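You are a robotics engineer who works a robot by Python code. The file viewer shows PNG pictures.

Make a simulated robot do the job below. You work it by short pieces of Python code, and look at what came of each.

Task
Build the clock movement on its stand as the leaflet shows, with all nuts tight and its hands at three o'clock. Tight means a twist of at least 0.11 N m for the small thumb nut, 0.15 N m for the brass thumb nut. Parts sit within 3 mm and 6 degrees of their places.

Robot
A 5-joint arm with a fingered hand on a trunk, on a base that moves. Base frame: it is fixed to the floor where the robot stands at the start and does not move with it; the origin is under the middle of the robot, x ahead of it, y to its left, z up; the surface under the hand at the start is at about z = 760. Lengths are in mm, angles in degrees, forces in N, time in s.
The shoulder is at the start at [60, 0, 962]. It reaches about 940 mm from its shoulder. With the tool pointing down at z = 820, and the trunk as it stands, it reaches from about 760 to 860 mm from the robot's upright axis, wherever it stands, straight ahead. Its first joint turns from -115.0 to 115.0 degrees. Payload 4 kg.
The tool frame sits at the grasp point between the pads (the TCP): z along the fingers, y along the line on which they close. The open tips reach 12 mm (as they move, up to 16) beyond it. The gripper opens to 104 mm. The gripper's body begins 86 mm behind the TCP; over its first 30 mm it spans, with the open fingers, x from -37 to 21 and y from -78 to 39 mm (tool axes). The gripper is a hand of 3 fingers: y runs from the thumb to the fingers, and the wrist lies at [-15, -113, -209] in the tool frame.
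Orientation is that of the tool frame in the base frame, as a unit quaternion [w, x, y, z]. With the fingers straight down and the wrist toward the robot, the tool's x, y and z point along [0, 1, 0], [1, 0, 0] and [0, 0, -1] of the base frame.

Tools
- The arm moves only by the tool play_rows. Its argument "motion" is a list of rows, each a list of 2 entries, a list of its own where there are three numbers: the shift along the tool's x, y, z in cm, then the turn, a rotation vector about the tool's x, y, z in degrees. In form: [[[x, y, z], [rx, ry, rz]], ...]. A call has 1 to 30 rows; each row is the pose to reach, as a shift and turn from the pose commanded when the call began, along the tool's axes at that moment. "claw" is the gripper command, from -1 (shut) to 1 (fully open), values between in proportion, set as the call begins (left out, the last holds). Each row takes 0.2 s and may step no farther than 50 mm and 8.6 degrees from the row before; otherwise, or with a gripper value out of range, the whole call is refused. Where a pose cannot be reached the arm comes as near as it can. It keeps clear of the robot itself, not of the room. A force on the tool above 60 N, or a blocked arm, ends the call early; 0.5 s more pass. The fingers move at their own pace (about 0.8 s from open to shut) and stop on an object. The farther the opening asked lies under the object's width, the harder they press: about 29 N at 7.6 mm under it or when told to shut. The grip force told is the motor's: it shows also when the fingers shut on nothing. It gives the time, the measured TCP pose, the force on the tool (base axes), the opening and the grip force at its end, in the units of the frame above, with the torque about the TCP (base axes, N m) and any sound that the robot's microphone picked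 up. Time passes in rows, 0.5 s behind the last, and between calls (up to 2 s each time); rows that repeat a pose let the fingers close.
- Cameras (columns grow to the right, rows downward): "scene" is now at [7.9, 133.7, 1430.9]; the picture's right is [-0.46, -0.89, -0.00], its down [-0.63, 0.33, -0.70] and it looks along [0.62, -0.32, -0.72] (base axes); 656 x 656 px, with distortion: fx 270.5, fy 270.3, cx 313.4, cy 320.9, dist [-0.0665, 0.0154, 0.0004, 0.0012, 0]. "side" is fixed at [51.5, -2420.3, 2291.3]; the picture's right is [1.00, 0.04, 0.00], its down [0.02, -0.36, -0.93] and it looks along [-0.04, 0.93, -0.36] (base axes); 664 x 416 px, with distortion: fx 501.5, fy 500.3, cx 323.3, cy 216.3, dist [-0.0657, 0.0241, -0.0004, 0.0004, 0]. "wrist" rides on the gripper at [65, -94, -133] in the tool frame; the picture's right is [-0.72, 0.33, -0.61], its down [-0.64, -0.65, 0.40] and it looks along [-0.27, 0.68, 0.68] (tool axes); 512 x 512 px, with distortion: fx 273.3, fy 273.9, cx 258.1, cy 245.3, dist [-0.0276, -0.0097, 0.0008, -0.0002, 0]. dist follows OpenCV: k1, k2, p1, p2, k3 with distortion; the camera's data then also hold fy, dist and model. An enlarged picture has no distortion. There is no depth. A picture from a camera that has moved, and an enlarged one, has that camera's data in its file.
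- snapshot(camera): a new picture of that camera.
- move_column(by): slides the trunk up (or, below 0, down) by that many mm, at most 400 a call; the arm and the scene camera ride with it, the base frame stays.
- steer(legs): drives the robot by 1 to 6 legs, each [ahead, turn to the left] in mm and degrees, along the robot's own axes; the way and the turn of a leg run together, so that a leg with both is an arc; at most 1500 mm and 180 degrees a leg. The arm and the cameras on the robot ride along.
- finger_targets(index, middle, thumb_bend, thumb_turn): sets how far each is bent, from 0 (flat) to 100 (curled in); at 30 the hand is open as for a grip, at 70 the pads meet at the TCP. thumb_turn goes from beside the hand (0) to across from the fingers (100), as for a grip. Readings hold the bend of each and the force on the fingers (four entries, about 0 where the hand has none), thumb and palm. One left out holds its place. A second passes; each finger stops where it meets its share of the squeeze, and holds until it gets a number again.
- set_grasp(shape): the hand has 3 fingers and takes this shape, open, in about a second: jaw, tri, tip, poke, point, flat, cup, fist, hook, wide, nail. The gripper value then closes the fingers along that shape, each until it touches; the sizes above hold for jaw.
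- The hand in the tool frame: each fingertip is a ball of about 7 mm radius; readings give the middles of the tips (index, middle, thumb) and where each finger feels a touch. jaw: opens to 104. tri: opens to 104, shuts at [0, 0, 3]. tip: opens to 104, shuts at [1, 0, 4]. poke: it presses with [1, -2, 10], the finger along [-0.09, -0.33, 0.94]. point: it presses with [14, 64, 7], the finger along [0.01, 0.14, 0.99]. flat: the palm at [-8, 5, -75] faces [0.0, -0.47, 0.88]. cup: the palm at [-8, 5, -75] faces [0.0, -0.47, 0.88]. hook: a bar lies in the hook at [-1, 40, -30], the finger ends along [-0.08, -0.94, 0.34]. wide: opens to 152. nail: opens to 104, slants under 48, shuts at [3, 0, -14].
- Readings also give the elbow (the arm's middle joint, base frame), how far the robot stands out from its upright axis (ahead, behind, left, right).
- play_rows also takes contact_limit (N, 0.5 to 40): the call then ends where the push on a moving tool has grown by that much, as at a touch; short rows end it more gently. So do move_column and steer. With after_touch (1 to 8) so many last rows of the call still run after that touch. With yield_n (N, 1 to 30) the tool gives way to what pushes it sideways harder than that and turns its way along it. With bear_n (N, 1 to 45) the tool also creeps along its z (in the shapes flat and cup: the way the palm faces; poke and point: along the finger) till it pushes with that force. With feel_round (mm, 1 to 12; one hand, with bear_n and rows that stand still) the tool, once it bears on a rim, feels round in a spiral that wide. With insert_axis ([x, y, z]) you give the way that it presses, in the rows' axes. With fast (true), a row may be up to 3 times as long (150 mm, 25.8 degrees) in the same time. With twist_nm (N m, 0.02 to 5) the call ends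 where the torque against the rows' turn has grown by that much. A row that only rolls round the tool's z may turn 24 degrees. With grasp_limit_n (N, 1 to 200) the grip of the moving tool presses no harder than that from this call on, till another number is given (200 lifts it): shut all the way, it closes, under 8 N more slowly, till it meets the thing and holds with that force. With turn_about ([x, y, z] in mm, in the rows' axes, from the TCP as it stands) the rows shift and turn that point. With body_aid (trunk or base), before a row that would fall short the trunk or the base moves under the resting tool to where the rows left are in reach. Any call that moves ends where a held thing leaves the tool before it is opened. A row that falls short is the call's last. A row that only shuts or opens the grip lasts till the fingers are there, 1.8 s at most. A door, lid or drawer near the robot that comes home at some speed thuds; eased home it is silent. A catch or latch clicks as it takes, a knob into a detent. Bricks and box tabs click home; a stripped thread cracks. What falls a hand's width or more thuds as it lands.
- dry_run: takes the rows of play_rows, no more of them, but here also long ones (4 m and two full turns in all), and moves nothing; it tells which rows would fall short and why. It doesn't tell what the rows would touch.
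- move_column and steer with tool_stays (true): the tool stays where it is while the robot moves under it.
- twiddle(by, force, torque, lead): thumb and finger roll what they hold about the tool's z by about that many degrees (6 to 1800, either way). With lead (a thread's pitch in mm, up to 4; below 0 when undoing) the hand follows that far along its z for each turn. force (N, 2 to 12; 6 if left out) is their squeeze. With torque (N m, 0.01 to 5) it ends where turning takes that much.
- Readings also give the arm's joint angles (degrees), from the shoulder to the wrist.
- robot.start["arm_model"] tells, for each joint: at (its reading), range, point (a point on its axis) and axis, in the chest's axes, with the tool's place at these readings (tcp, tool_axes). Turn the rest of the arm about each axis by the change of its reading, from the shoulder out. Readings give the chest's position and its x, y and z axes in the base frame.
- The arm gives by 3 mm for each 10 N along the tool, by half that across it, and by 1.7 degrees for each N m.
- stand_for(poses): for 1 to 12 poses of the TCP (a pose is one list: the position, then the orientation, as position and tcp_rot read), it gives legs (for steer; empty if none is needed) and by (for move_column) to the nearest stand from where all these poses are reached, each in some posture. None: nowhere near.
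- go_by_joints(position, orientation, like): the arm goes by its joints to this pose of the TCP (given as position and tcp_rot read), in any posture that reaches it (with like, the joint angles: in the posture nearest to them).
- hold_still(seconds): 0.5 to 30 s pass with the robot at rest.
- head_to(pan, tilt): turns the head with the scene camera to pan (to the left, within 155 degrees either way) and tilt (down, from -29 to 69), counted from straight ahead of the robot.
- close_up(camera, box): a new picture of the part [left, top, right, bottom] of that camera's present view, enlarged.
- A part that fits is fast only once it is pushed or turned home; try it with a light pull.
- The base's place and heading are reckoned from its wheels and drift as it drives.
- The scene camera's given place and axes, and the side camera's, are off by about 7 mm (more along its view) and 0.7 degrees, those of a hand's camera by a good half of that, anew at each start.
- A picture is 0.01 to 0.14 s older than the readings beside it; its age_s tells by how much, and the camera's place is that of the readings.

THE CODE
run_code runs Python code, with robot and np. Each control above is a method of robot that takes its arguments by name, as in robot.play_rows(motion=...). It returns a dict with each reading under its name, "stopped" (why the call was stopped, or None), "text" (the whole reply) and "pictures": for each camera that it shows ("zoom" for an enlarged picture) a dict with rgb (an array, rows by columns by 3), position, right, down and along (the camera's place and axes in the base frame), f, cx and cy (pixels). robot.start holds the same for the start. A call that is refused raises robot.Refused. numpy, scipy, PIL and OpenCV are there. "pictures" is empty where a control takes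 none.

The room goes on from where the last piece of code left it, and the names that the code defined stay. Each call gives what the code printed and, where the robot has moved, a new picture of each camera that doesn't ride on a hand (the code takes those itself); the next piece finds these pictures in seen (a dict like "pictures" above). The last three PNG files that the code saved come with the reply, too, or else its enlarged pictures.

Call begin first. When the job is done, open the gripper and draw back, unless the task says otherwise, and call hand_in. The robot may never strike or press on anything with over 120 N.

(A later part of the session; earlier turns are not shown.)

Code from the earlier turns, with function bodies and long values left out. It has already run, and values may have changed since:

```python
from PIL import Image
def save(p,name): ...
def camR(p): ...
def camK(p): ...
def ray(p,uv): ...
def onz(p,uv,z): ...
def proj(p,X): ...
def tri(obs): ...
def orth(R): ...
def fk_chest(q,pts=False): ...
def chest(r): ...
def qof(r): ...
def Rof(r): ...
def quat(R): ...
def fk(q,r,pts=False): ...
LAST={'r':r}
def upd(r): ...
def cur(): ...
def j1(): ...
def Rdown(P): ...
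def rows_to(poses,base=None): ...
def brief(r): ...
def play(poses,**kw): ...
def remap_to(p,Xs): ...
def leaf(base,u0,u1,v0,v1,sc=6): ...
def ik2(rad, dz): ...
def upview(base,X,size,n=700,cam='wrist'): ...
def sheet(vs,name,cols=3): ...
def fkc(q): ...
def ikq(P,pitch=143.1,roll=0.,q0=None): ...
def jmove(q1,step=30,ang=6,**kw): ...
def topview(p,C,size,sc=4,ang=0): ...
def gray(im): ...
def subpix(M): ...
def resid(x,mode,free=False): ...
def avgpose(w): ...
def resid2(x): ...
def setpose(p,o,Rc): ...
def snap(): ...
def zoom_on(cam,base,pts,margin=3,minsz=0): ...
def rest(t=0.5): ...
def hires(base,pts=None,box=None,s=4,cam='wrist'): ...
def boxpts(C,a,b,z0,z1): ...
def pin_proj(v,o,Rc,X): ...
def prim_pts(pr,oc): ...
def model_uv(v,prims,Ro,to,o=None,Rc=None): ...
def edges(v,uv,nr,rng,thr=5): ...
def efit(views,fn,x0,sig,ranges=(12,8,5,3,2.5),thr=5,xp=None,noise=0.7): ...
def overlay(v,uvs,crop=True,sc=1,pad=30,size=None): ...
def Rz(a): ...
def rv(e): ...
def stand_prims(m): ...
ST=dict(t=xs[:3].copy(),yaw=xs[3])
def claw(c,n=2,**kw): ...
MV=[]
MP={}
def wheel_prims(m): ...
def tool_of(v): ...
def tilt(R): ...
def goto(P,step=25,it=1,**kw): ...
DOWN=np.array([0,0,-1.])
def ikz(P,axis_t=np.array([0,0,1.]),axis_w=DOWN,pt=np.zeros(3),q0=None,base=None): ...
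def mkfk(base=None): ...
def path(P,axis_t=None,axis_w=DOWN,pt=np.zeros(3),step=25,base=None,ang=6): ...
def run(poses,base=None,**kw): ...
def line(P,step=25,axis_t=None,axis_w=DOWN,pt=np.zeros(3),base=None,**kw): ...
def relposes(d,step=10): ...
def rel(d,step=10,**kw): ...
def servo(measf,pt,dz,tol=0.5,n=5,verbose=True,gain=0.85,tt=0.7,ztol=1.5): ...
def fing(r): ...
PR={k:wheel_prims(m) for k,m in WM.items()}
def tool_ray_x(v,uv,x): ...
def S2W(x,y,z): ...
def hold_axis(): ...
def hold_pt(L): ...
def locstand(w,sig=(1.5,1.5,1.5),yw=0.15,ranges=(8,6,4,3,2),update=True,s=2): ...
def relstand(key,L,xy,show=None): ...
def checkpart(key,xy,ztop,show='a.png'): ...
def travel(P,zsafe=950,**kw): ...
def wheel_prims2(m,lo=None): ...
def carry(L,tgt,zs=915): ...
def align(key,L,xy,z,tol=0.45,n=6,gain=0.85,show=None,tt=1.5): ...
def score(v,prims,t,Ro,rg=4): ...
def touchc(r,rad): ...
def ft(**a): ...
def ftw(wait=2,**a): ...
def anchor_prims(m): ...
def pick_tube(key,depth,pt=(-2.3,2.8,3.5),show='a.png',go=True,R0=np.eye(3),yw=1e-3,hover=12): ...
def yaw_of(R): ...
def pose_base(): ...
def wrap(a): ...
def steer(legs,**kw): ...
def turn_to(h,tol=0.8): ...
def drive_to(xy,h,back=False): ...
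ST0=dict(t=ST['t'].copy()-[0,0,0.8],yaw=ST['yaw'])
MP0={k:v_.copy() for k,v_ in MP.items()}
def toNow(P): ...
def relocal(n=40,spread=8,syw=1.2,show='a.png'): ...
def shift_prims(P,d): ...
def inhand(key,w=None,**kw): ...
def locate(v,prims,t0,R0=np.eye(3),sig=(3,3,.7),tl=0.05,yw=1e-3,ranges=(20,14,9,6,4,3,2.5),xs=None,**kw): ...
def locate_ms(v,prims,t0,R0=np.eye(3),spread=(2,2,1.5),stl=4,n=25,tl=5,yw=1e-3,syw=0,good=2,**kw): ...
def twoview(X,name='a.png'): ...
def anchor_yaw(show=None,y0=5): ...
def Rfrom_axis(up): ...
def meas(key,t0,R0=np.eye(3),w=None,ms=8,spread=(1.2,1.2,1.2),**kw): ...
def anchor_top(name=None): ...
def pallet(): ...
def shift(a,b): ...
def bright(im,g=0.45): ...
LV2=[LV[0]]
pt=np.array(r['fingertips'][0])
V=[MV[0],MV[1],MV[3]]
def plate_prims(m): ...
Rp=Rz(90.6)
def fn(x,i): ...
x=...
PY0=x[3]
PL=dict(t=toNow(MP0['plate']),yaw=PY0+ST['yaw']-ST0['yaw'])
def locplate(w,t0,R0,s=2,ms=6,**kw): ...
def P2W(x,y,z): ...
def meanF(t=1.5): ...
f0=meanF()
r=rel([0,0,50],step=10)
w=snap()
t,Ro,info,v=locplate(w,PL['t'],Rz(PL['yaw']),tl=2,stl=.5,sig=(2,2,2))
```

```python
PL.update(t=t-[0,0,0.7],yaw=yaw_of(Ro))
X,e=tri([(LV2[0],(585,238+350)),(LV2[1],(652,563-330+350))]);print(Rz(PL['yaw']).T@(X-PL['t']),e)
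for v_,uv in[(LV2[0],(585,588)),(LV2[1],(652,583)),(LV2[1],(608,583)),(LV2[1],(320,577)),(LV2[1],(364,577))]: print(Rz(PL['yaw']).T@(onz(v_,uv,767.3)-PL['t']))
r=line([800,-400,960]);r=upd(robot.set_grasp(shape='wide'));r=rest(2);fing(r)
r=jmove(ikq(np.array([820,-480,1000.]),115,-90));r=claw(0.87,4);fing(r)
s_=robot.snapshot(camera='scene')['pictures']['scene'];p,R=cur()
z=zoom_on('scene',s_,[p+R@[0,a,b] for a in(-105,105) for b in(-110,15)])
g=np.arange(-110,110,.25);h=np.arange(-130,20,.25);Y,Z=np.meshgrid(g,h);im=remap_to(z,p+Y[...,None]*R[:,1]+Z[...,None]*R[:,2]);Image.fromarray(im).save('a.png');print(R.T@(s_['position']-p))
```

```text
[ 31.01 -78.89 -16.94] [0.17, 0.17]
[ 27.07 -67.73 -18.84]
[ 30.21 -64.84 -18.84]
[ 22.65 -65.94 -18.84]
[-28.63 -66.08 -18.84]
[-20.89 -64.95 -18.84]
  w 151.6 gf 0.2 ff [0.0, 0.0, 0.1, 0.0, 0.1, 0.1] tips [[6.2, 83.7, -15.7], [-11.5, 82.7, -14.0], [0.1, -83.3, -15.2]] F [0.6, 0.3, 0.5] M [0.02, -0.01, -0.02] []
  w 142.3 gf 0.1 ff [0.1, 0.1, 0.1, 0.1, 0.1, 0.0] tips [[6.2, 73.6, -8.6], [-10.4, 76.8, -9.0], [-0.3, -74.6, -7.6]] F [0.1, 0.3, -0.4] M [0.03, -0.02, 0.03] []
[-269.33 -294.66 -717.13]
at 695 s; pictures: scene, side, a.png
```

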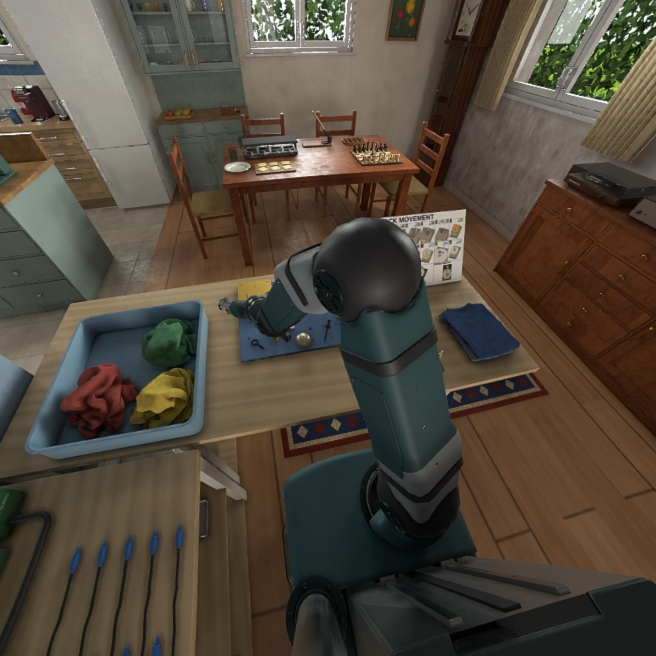

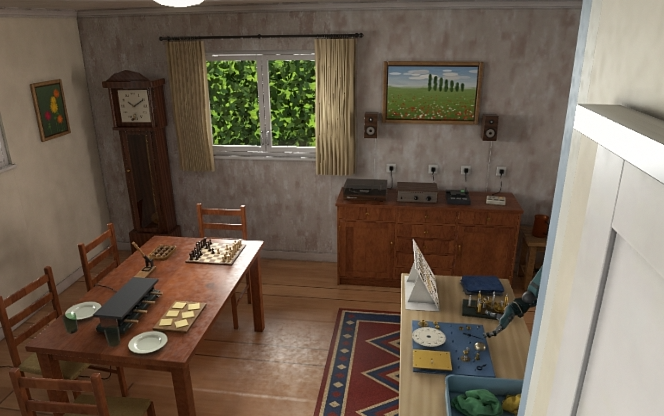

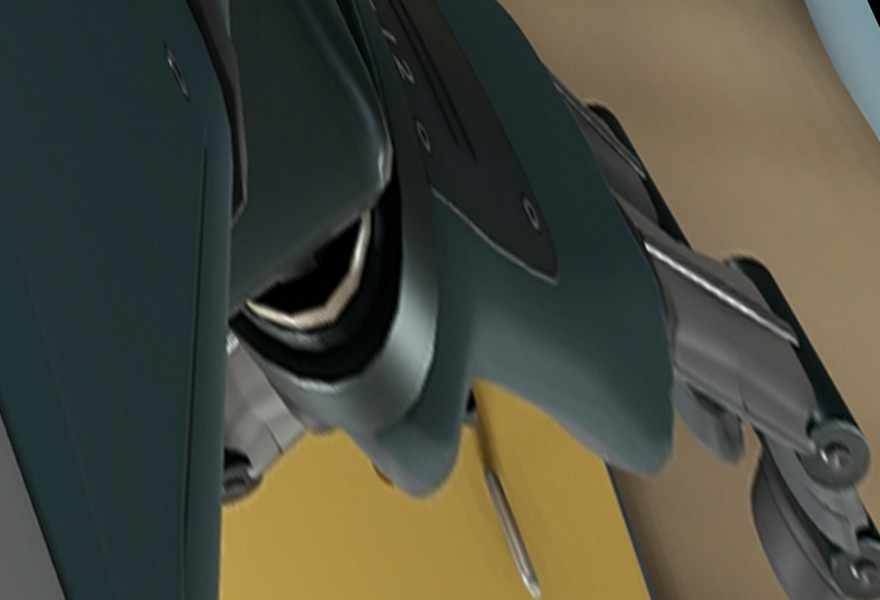

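```python
import inspect
import os
print(os.getcwd(), [f for f in os.listdir('.') if 'leaf' in f])
print(LAST['r']['text'])
print(robot.start['arm_model'])
s=robot.snapshot(camera='scene')['pictures']['scene']; Image.fromarray(s['rgb']).resize((1312,1312),Image.LANCZOS).save('a.png')
w=snap(); Image.fromarray(w['rgb']).resize((1024,1024),Image.LANCZOS).save('b.png')
im=[Image.open('/workdir/runs/start0/leaf%s0.jpg'%k) for k in 'LR']; print([i.size for i in im])
W=sum(i.size[0] for i in im);H=max(i.size[1] for i in im);o=Image.new('RGB',(W,H));x=0
for i in im: o.paste(i,(x,0));x+=i.size[0]
o.thumbnail((1700,1700));o.save('c.png')
```

```text
/workdir/runs/start0 ['leafL0.jpg', 'leafL2.jpg', 'leafL1.jpg', 'leafR1.jpg', 'leafR0.jpg', 'leafR2.jpg']
clock: 694.9
position: [820.4, -481.9, 1000.8]
tcp_rot: [-0.146, 0.818, 0.008, -0.557]
ft_force: [0.1, 0.3, -0.4]
mean force: [-0.17, -0.11, 0.03]
moment: [0.03, -0.02, 0.03]
grip_width: 142.3
grip_force: 0.1
shape: wide
bend: [21.0, 20.0, 0.0, 100.0]
finger forces: [0.1, 0.1, 0.1, 0.1, 0.1, 0.0]
fingertips: [[6.2, 73.6, -8.6], [-10.4, 76.8, -9.0], [-0.3, -74.6, -7.6]]
joint angles: [-26.5, 24.7, 0.0, 123.1, 0.0, -33.0, -89.7]
elbow: [1223.0, -325.9, 1394.6]
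joints allow a turn about the tool's z of: [10.0, -10.0]
trunk travel left (down, up): [-614.0, 376.0]
robot x, y, heading: [1440.2, -251.4, 179.1]
stands out: [634.0, 286.0, 337.0, 326.0]
chest position: [1440.1, -254.0, 1099.9]
chest axes: [[-0.9999, 0.0163, 0.0], [-0.0163, -0.9999, -0.0001], [0.0, -0.0001, 1.0]]
head pan, tilt: [-9.9, 50.0]
{'at': [69.45, 21.22, 0.0, 81.24, 0.0, 40.63, -0.72], 'range': [[-112.0, 112.0], [-18.0, 155.0], [0.0, 0.0], [2.0, 147.0], [0.0, 0.0], [-115.0, 115.0], [-172.0, 172.0]], 'point': [[65.0, -0.4, -104.2], [65.6, -0.5, -4.2], [79.1, -35.0, 90.6], [122.7, -148.3, 298.2], [164.5, -259.6, 309.9], [246.9, -480.1, 257.3], [261.3, -519.4, 201.2]], 'axis': [[-0.0059, 0.0005, -1.0], [0.9364, 0.3509, -0.0053], [0.0, 0.0, 0.0], [0.9364, 0.3509, -0.0053], [0.0, 0.0, 0.0], [0.9364, 0.3509, -0.0053], [0.2061, -0.5619, -0.8011]], 'slides': [False, False, False, False, False, False, False], 'tcp': [299.0, -580.6, 47.4], 'tool_axes': [[0.9328, 0.3603, -0.0128], [0.3603, -0.9328, -0.0042], [-0.0135, -0.0007, -0.9999]]}
[(1641, 736), (1587, 665)]
at 695 s; pictures: a.png, b.png, c.png
```

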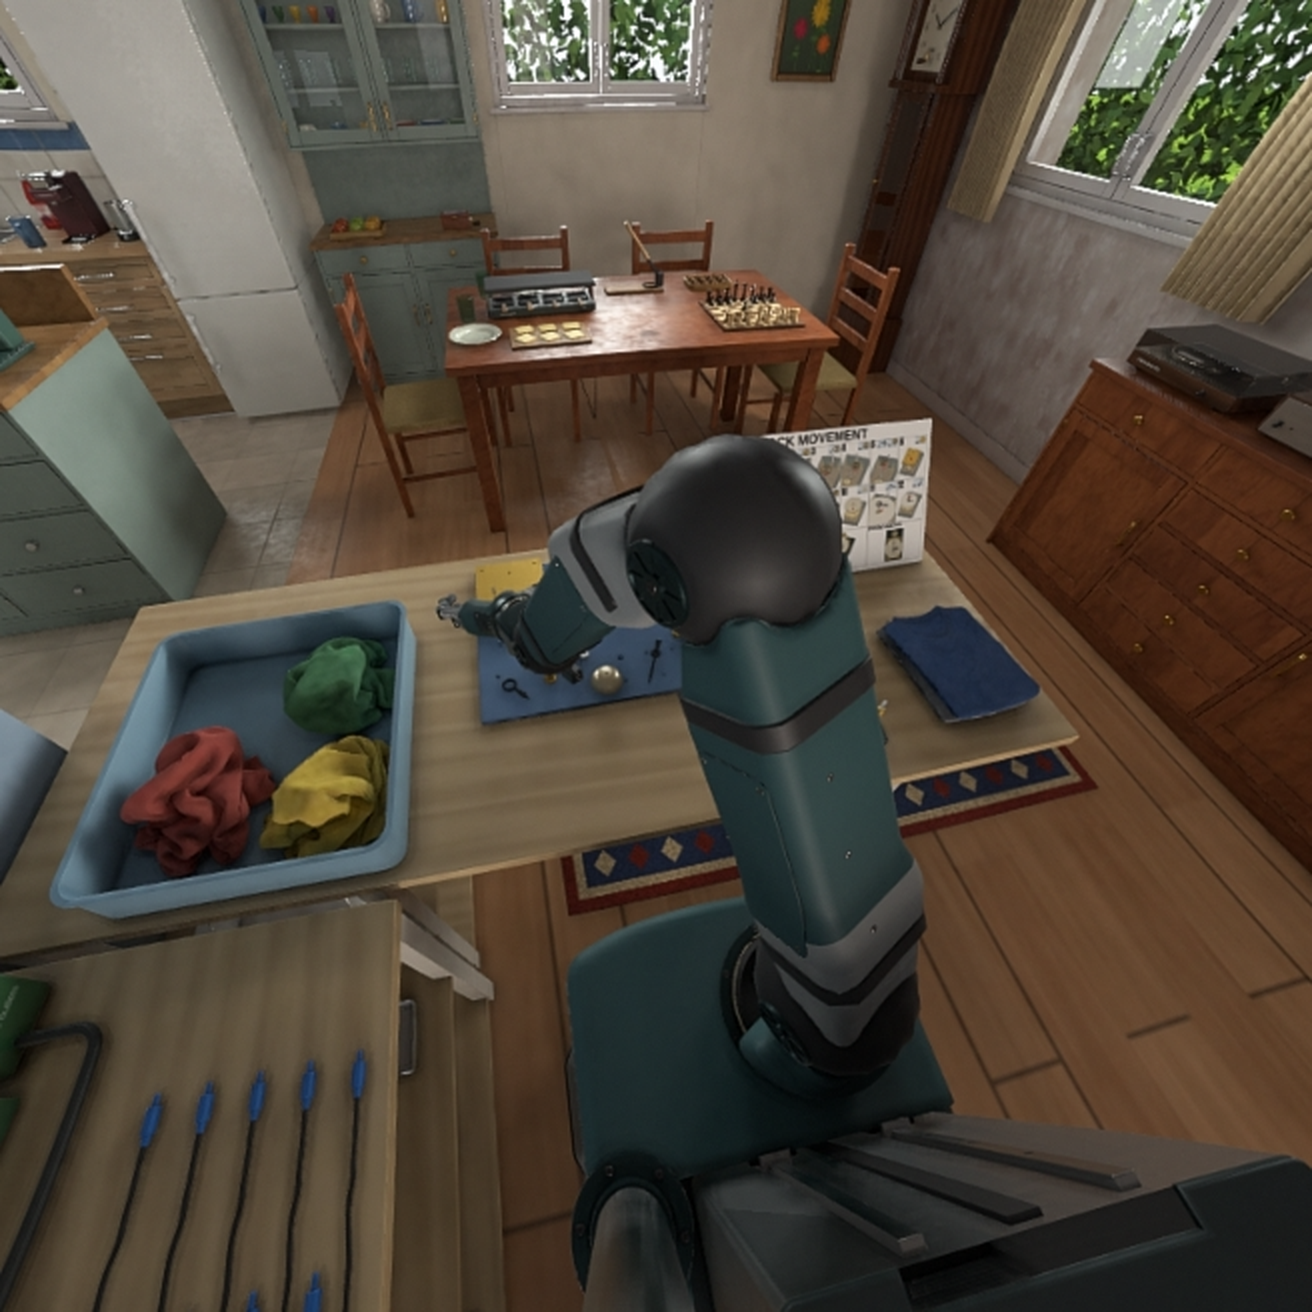

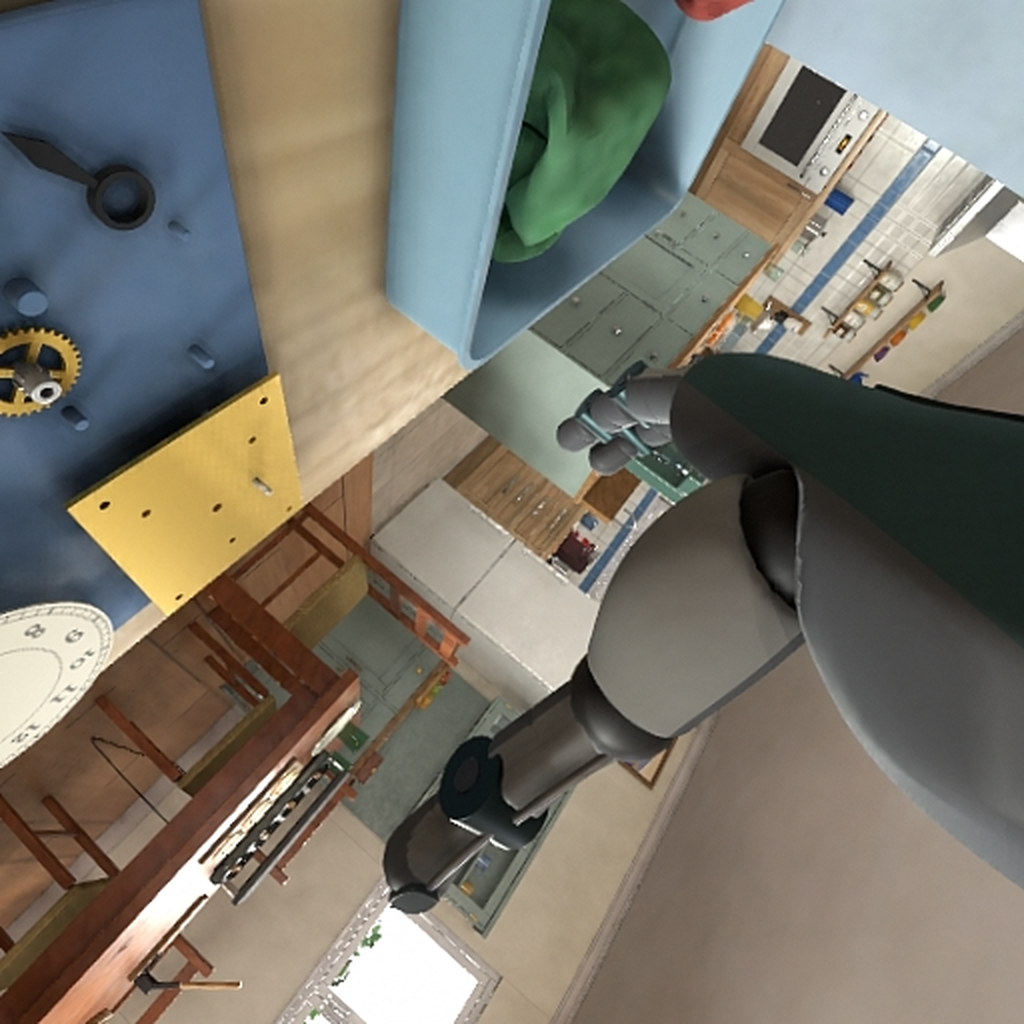

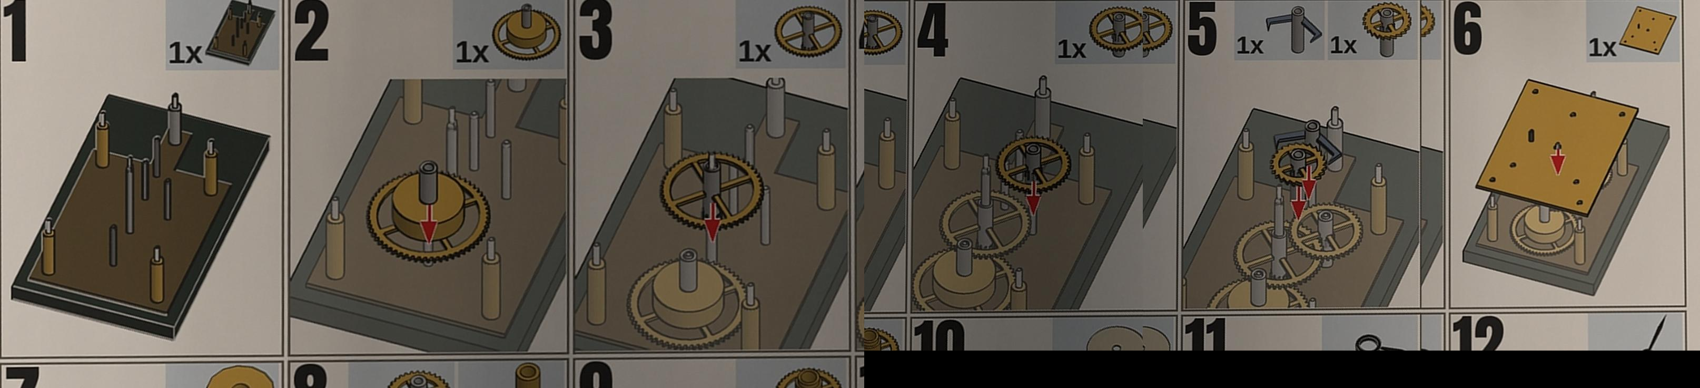

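```python
jmove(ikq(np.array([850,-150,1020.])));brief(LAST['r'])
upd(robot.set_grasp(shape='poke'));print(LAST['r']['fingertips'])
upd(robot.head_to(pan=25,tilt=62))
s=robot.snapshot(camera='scene')['pictures']['scene']; Image.fromarray(s['rgb']).resize((1312,1312),Image.LANCZOS).save('a.png')
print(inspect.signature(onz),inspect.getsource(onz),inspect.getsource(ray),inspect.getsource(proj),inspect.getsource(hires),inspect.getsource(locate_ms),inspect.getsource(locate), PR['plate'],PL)
```

```text
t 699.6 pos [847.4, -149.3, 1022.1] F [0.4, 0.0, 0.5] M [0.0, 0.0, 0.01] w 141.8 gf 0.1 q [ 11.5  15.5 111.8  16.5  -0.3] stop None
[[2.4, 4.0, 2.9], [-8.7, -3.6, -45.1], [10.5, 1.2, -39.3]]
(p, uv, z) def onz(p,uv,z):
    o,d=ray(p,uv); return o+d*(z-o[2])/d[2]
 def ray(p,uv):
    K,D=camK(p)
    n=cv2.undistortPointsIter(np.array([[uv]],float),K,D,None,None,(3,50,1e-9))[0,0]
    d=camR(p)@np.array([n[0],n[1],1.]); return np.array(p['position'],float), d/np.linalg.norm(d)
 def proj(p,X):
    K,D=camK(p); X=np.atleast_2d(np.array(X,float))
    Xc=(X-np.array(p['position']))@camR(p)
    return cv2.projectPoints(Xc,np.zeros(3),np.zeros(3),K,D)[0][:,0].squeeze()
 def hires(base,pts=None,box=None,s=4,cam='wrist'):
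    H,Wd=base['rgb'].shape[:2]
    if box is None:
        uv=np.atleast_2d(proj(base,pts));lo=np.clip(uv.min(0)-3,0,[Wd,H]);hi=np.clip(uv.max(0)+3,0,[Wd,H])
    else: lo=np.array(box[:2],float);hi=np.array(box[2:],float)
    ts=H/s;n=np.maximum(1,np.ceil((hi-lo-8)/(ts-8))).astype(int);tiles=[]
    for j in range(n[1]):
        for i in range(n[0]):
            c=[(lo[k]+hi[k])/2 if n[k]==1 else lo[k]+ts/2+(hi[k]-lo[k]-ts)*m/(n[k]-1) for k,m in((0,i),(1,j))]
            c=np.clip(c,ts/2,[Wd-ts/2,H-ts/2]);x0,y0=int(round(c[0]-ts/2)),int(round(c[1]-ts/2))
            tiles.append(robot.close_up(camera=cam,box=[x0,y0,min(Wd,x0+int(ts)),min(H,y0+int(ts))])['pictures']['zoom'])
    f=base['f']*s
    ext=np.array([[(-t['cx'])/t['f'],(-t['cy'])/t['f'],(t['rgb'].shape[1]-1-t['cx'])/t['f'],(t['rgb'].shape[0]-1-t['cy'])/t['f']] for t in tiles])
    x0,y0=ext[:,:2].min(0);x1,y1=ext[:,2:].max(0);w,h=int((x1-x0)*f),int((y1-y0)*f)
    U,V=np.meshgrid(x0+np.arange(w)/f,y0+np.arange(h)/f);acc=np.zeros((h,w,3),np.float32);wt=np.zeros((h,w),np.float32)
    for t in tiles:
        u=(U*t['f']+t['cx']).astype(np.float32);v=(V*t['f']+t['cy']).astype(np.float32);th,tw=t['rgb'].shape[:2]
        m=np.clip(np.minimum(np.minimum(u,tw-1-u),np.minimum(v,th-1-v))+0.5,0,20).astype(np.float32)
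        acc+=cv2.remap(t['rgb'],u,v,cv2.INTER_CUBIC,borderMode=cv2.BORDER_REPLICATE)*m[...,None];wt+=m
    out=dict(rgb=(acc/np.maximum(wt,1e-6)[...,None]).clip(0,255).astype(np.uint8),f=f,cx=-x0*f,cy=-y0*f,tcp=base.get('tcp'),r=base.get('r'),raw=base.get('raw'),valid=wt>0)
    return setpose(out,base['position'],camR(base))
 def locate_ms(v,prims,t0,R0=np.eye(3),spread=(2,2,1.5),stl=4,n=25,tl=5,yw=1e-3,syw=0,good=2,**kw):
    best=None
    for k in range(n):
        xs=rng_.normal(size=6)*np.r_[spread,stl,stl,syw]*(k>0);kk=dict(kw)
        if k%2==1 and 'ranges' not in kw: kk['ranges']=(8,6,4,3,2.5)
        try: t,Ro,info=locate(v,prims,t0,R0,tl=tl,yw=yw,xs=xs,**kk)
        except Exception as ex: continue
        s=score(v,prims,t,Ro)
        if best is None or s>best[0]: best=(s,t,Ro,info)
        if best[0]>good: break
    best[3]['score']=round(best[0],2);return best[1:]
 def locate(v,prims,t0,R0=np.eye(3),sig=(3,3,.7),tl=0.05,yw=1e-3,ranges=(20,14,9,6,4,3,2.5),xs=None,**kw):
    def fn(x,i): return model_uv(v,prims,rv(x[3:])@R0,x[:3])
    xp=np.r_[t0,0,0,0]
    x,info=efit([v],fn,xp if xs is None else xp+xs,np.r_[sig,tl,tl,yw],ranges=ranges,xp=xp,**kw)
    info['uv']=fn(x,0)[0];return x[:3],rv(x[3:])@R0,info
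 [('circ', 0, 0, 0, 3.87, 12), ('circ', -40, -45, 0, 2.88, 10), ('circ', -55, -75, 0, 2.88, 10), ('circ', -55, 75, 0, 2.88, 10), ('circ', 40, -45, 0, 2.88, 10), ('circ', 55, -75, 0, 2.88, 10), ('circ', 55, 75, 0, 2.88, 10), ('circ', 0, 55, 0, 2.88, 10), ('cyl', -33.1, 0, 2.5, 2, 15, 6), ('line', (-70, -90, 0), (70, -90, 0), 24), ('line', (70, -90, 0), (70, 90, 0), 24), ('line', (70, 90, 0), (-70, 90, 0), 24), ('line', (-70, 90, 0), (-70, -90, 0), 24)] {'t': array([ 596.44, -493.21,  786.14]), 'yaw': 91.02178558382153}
at 703 s; pictures: scene, side, a.png
```

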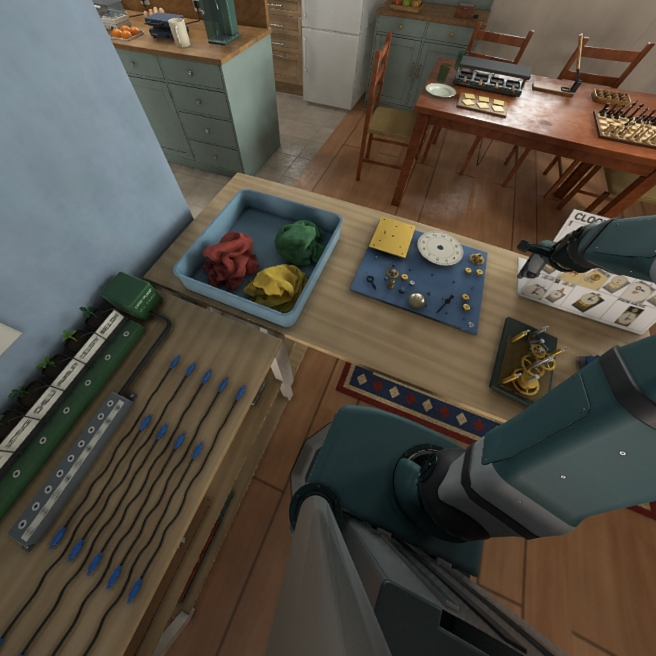

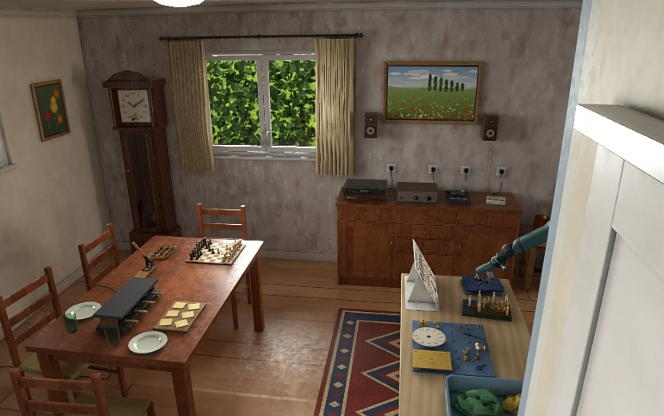

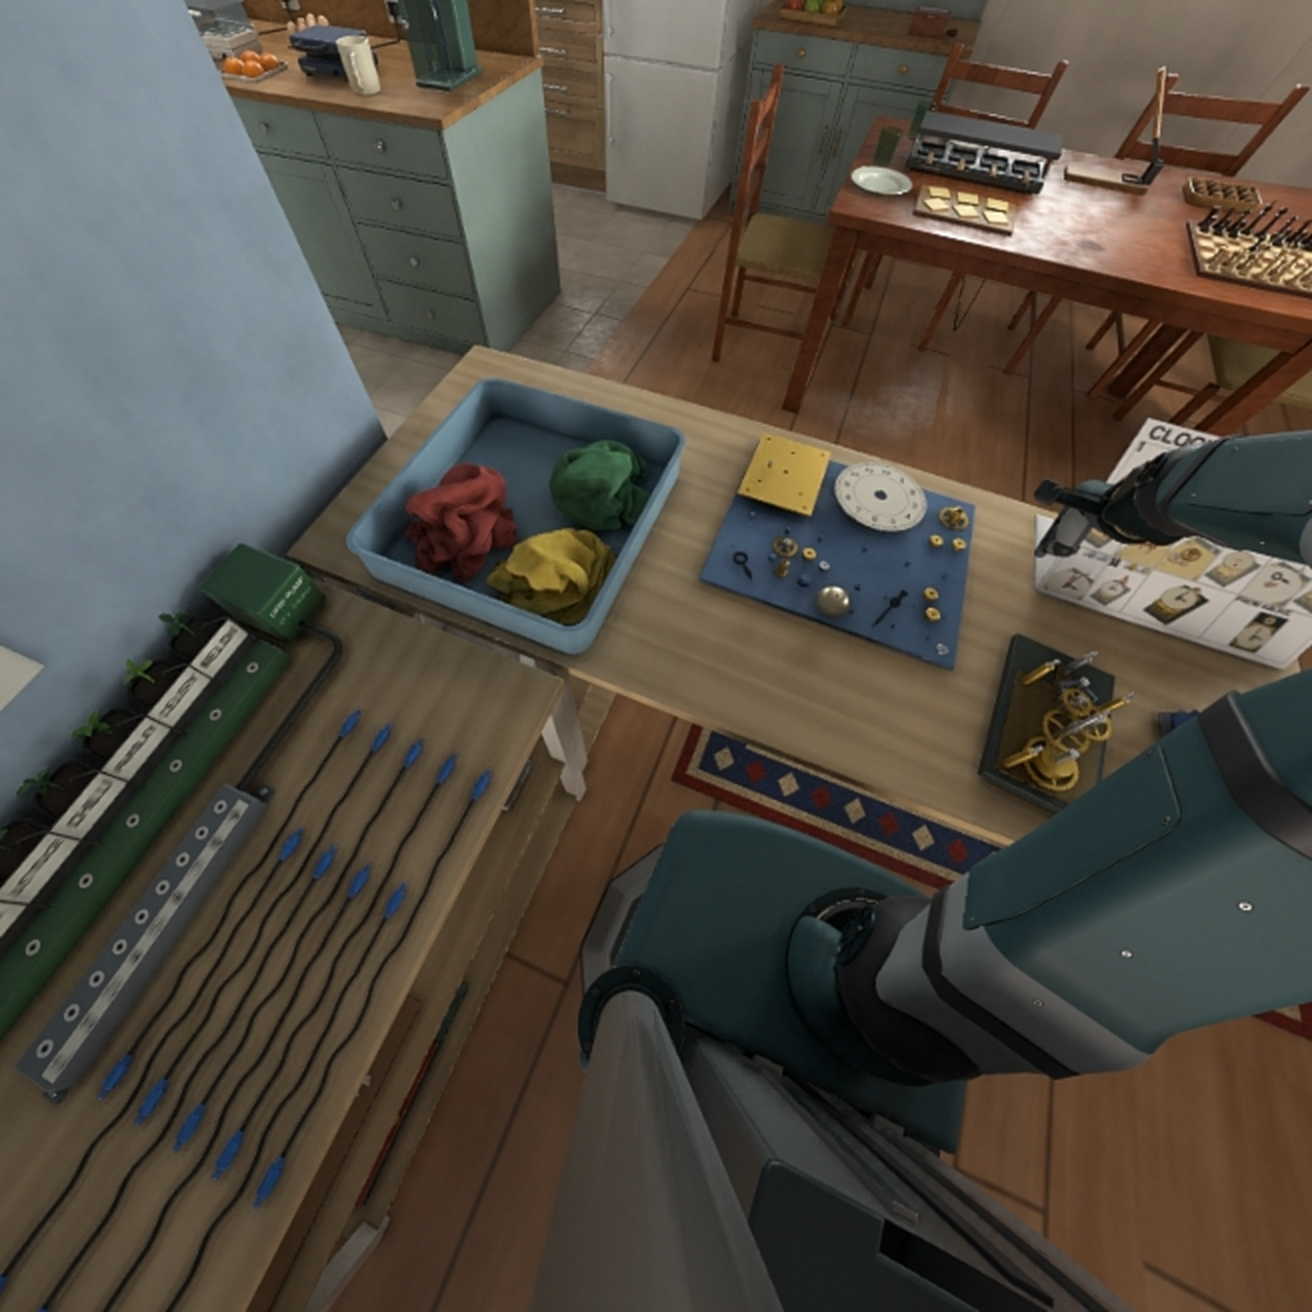

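```python
print(onz(s,(289,398),0), onz(s,(283,339),760), onz(s,(341,390),0))
steer([[55,12],[55,-11]]);print(pose_base(),j1())
upd(robot.head_to(pan=15,tilt=50))
d=ST['t'][:2]-j1()[:2];d/=np.linalg.norm(d)
travel([*(ST['t'][:2]-25*d),975]);relocal()
print({k:np.round(v,1) for k,v in MP.items()})
d=MP['plate'][:2]-j1()[:2];print(np.linalg.norm(d),np.degrees(np.arctan2(d[1],d[0])));d/=np.linalg.norm(d)
travel([*(MP['plate'][:2]-60*d),930])
w=snap();t,Ro,info,v=locplate(w,MP['plate'],Rz(91));print(t,yaw_of(Ro),info['inl'],info['med'],info['score']);PL.update(t=t,yaw=yaw_of(Ro))
Image.fromarray(overlay(v,info['uv'],size=900)).save('b.png');Image.fromarray(w['rgb']).resize((1024,1024),Image.LANCZOS).save('c.png')
```

```text
[1191.48 -714.8     0.  ] [1153.05 -686.71  760.  ] [1029.49 -463.5     0.  ]
[1333.1 -261.9  179.8] [1266.41 -260.97 1096.89]
coarse [ 1.18  3.53 -2.45] -0.0029434164986952283 0.63
stand [950.85  29.37 784.43] 84.40750137282744 0.85 0.26
{'barrel': array([ 711.3, -308.4,  822. ]), 'anchor': array([ 710.7, -230.5,  822.6]), 'third': array([ 708.8, -163.7,  821.6]), 'escape': array([ 722.3, -388.4,  821.5]), 'hourw': array([ 564.6, -166. ,  792.9]), 'n1': array([ 641.1, -191.6,  781.9]), 'n2': array([ 629.7, -151.2,  780.7]), 'n3': array([ 762.3, -183.3,  780.1]), 'n4': array([ 802.6, -174.1,  779.5]), 'washer': array([ 858.3, -146.6,  771.8]), 'minhand': array([ 799.2, -235.2,  773.3]), 'pNR': array([ 673.3, -433.8,  785.8]), 'pFR': array([ 523.3, -436.5,  785.1]), 'pC': array([ 599.2, -490. ,  785.1]), 'aL': array([ 722.2, -257.8,  812.5]), 'aR': array([ 722. , -202.5,  812.9]), 'matc': array([ 881.3, -120.7,  763.8]), 'mtip': array([ 868.8, -263.9,  770.3]), 'centre': array([ 725. , -517.7,  822.3]), 'minw': array([ 762.8, -442.1,  786.5]), 'cannon':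 array([ 820. , -434.2,  799.2]), 'n5': array([ 767.8, -399.2,  780.5]), 'snut': array([ 782.7, -367.8,  781.1]), 'bell': array([ 843.7, -336.3,  792.3]), 'escape2': array([ 722.3, -388.4,  821.4]), 'pcNR': array([ 686.3, -419.8,  784.2]), 'pcFR': array([ 507.4, -422.2,  784.6]), 'stud': array([ 599.2, -523.4,  802.1]), 'plate': array([ 598.7, -490.4,  785.2])}
706.1075722124895 -161.0280718674166
[ 596.67 -491.89  786.61] 90.97541596581854 0.91 0.09 0.87
at 715 s; pictures: scene, side, a.png, b.png, c.png
```

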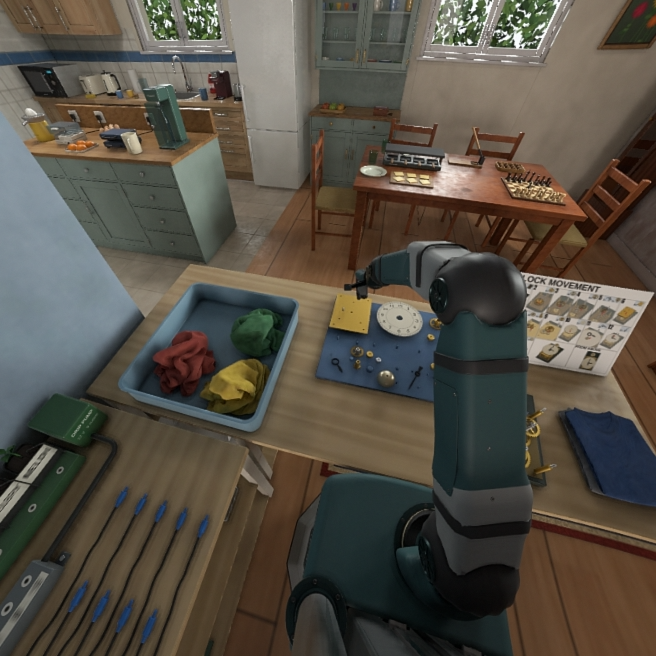

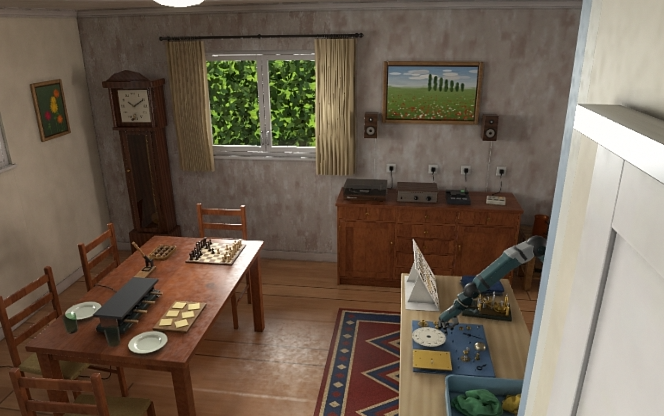

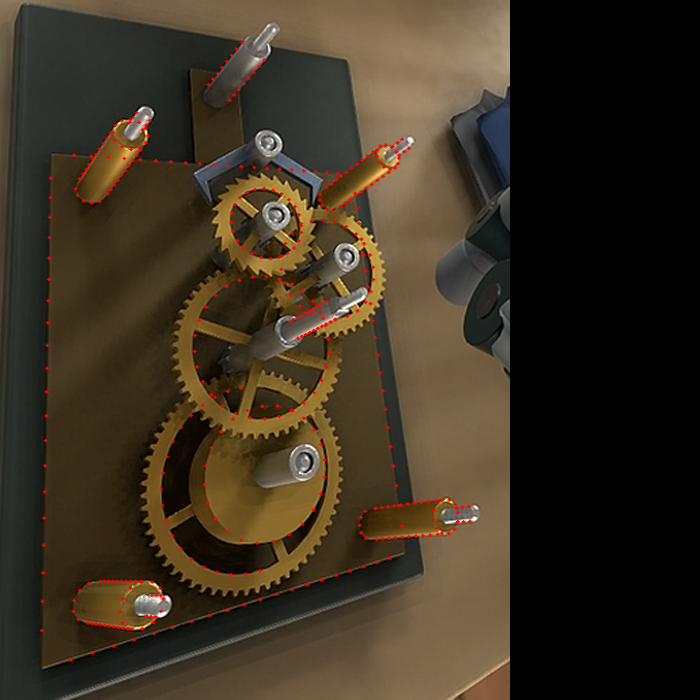

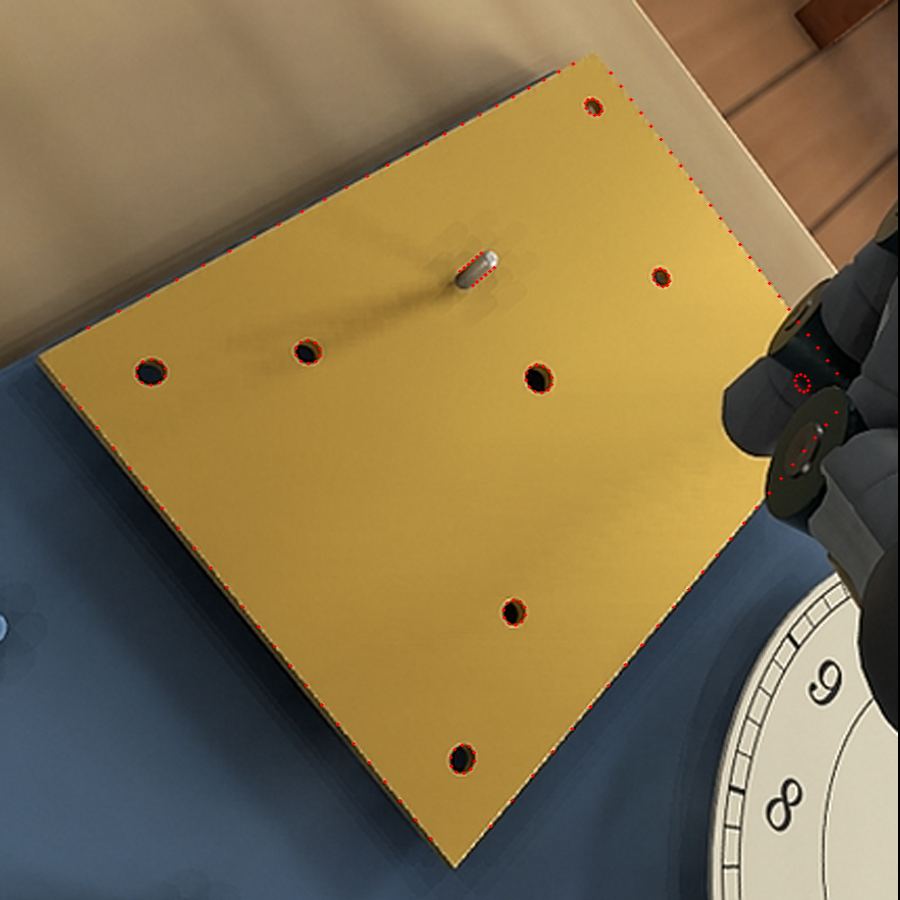

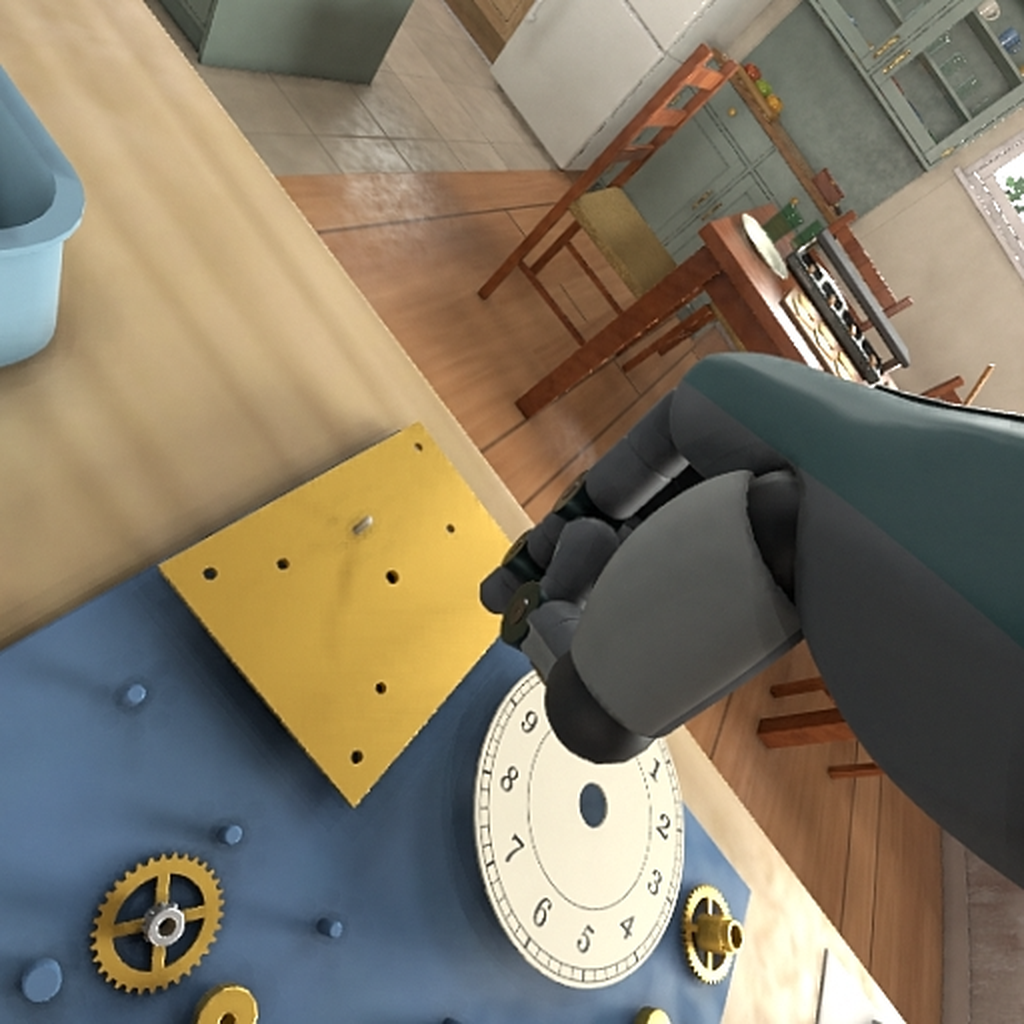

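```python
def plook(show='b.png',t0=None,y0=None,wide=False):
    t0=PL['t'] if t0 is None else t0;y0=PL['yaw'] if y0 is None else y0
    d=t0[:2]-j1()[:2];d/=np.linalg.norm(d)
    travel([*(t0[:2]-60*d),930],zsafe=860)
    w=snap()
    kw=dict(spread=(6,6,.3),syw=4,yw=8,sig=(15,15,.7),ranges=(30,20,12,7,4,2),good=0.75) if wide else dict(good=0.8)
    t,Ro,info,v=locplate(w,t0,Rz(y0),ms=40 if wide else 6,**kw);print('plate',t,yaw_of(Ro),info['inl'],info['med'],info['score']);PL.update(t=t,yaw=yaw_of(Ro))
    if show: Image.fromarray(overlay(v,info['uv'],size=800)).save(show)
    return w
def ppush(r,f,s,c=65,ax=np.array([0,-0.12,1.]),zc=None):
    ax=ax/np.linalg.norm(ax);r=np.array(r,float);f=np.array(f,float);f/=np.linalg.norm(f)
    n=np.array([np.sign(r[0]),0.]) if abs(abs(r[0])-70)<1e-6 else np.array([0,np.sign(r[1])])
    tip=np.array(LAST['r']['fingertips'][0]);zc=PL['t'][2]-2.5 if zc is None else zc
    t=PL['t'][:2].copy();y=PL['yaw'];R2=lambda a:Rz(a)[:2,:2]
    S=t+R2(y)@(r+n*13);pts=[t+R2(y)@(r+n*6)];rc=r+n*6;done=0
    while done<s:
        tq=rc[0]*f[1]-rc[1]*f[0];om=tq/c**2;vc=f+om*np.array([-rc[1],rc[0]]);k=1/np.linalg.norm(vc)
        t+=R2(y)@f*k;y+=np.degrees(om*k);done+=1
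        if done%6==0 or done>=s: pts.append(t+R2(y)@rc)
    line([*S,zc+45],axis_t=ax,pt=tip,step=25)
    r_=line([*S,zc],axis_t=ax,pt=tip,step=8,contact_limit=4)
    if r_['stopped']: brief(r_);return None
    q=qof(LAST['r']);F=mkfk(None);poses=[]
    for p in pts:
        q=ikz(np.array([*p,zc]),ax,DOWN,tip,q,None);poses.append(F(q))
    r_=run(poses,contact_limit=15);brief(r_)
    p,R=cur();e=p+R@tip;bk=R2(y)@n*7
    line([e[0]+bk[0],e[1]+bk[1],zc+2],axis_t=ax,pt=tip,step=8)
    line([e[0]+bk[0],e[1]+bk[1],zc+60],axis_t=ax,pt=tip,step=20)
    print('pred',t,y);return np.array([*t,PL['t'][2]]),y
PL0=dict(PL)
o=ppush((70,-76),(-1,-0.2),30)
w=plook(t0=o[0],y0=o[1],wide=True);Image.fromarray(w['rgb']).resize((1024,1024),Image.LANCZOS).save('c.png')
```

```text
t 720.3 pos [686.3, -436.3, 789.9] F [-0.2, 1.6, 0.2] M [0.0, -0.04, -0.03] w 0.2 gf 0.1 q [-15.5  50.7 103.9 -18.7   0. ] stop None
pred [ 597.78 -501.31] 79.44792100723325
plate [ 598.16 -505.12  786.5 ] 82.05180642075781 0.88 0.09 0.87
at 724 s; pictures: scene, side, b.png, c.png
```

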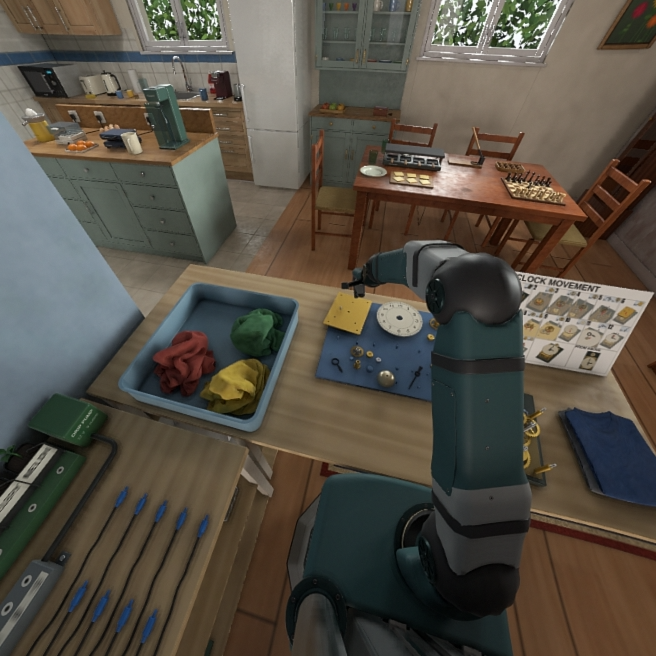

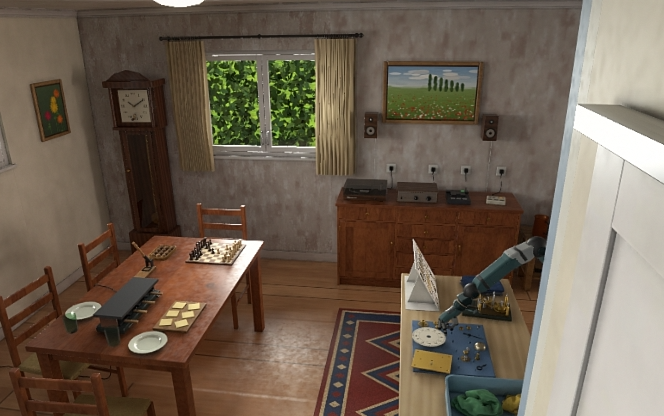

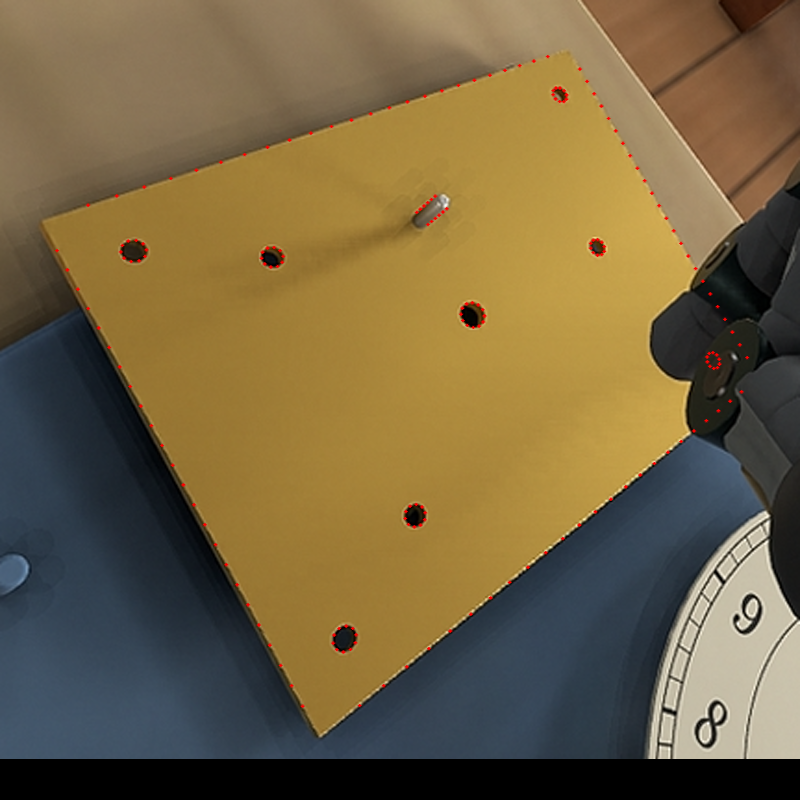

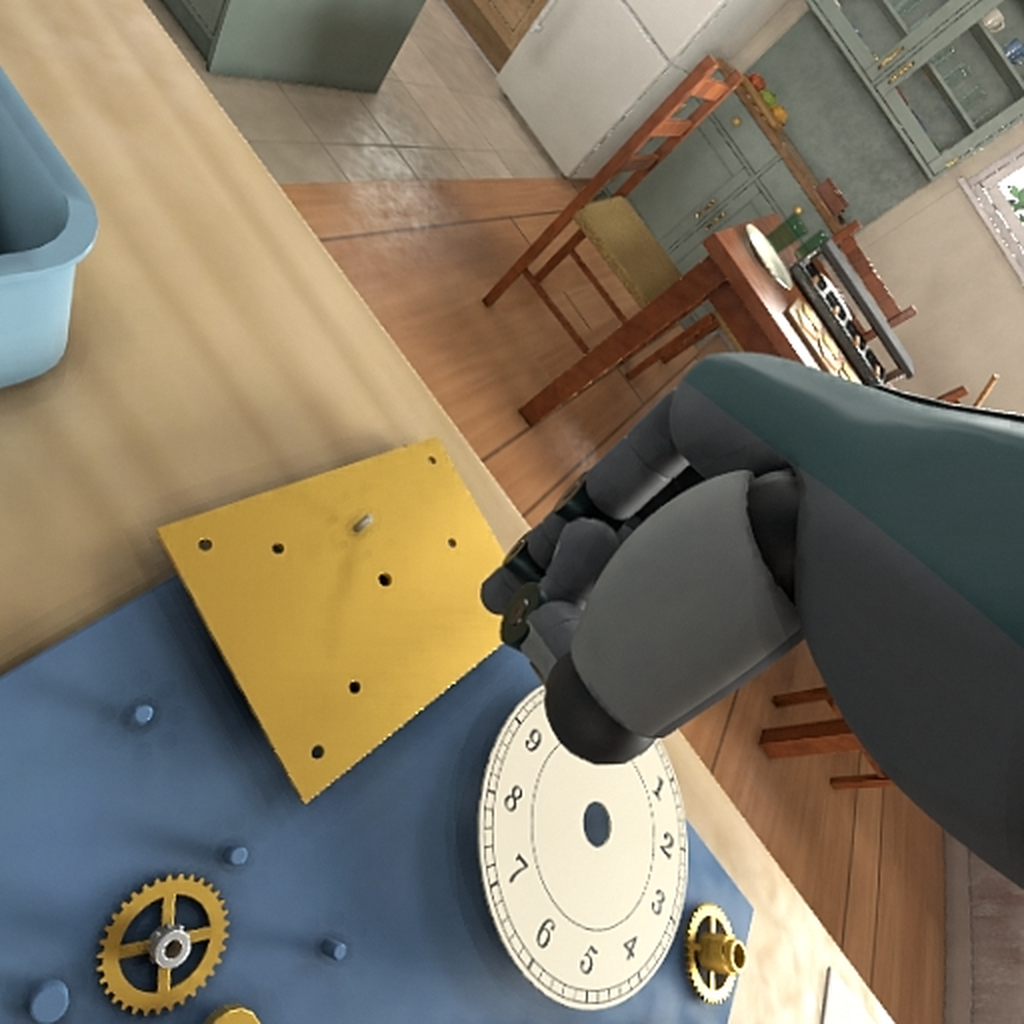

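```python
print(ikq(np.array([511,-577,790.]),pitch=129), ikq(np.array([511,-577,850.]),pitch=129))
o=ppush((-70,78),(1,0.25),52,c=85,ax=np.array([0,-0.25,1.]))
w=plook(t0=o[0],y0=o[1],wide=True);Image.fromarray(w['rgb']).resize((1024,1024),Image.LANCZOS).save('c.png')
```

```text
[-21.65  81.06  39.85   8.09   0.  ] [-21.66  72.95  45.85  10.2    0.  ]
t 731.3 pos [496.2, -520.1, 785.0] F [0.1, -0.4, 0.1] M [0.0, 0.02, -0.02] w 0.2 gf 0.1 q [-17.6  79.4  44.5   4.9   0.2] stop None
pred [ 598.96 -482.96] 65.44957757089763
Traceback (most recent call last):
  File "code40", line 4, in travel
    if p[2]<zsafe-5: line([p[0],p[1],zsafe],**kw)
                     ~~~~^^^^^^^^^^^^^^^^^^^^^^^^
  File "code32", line 36, in line
    return run(path(P,axis_t,axis_w,pt,step,base),base,**kw)
               ~~~~^^^^^^^^^^^^^^^^^^^^^^^^^^^^^^
  File "code32", line 24, in path
    s=(i+1)/n;a=a0*(1-s)+axis_w*s;a/=np.linalg.norm(a);q=ikz(P0+(P-P0)*s,axis_t,a,pt,q,base);poses.append(F(q))
                                                         ~~~^^^^^^^^^^^^^^^^^^^^^^^^^^^^^^^^
  File "code32", line 10, in ikz
    assert np.abs(s.fun).max()<0.3 and (q>JR[:,0]+.5).all() and (q<JR[:,1]-.5).all(),('IK',q,s.fun)
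           ^^^^^^^^^^^^^^^^^^^^^^^^^^^^^^^^^^^^^^^^^^^^^^^^^^^^^^^^^^^^^^^^^^^^^^^^^
AssertionError: ('IK', array([-18.2 ,  86.64,  12.31,  42.61,   0.13]), array([ 4.39,  1.51,  0.26, -4.28, -1.87,  0.05]))
at 733 s; pictures: scene, side
```

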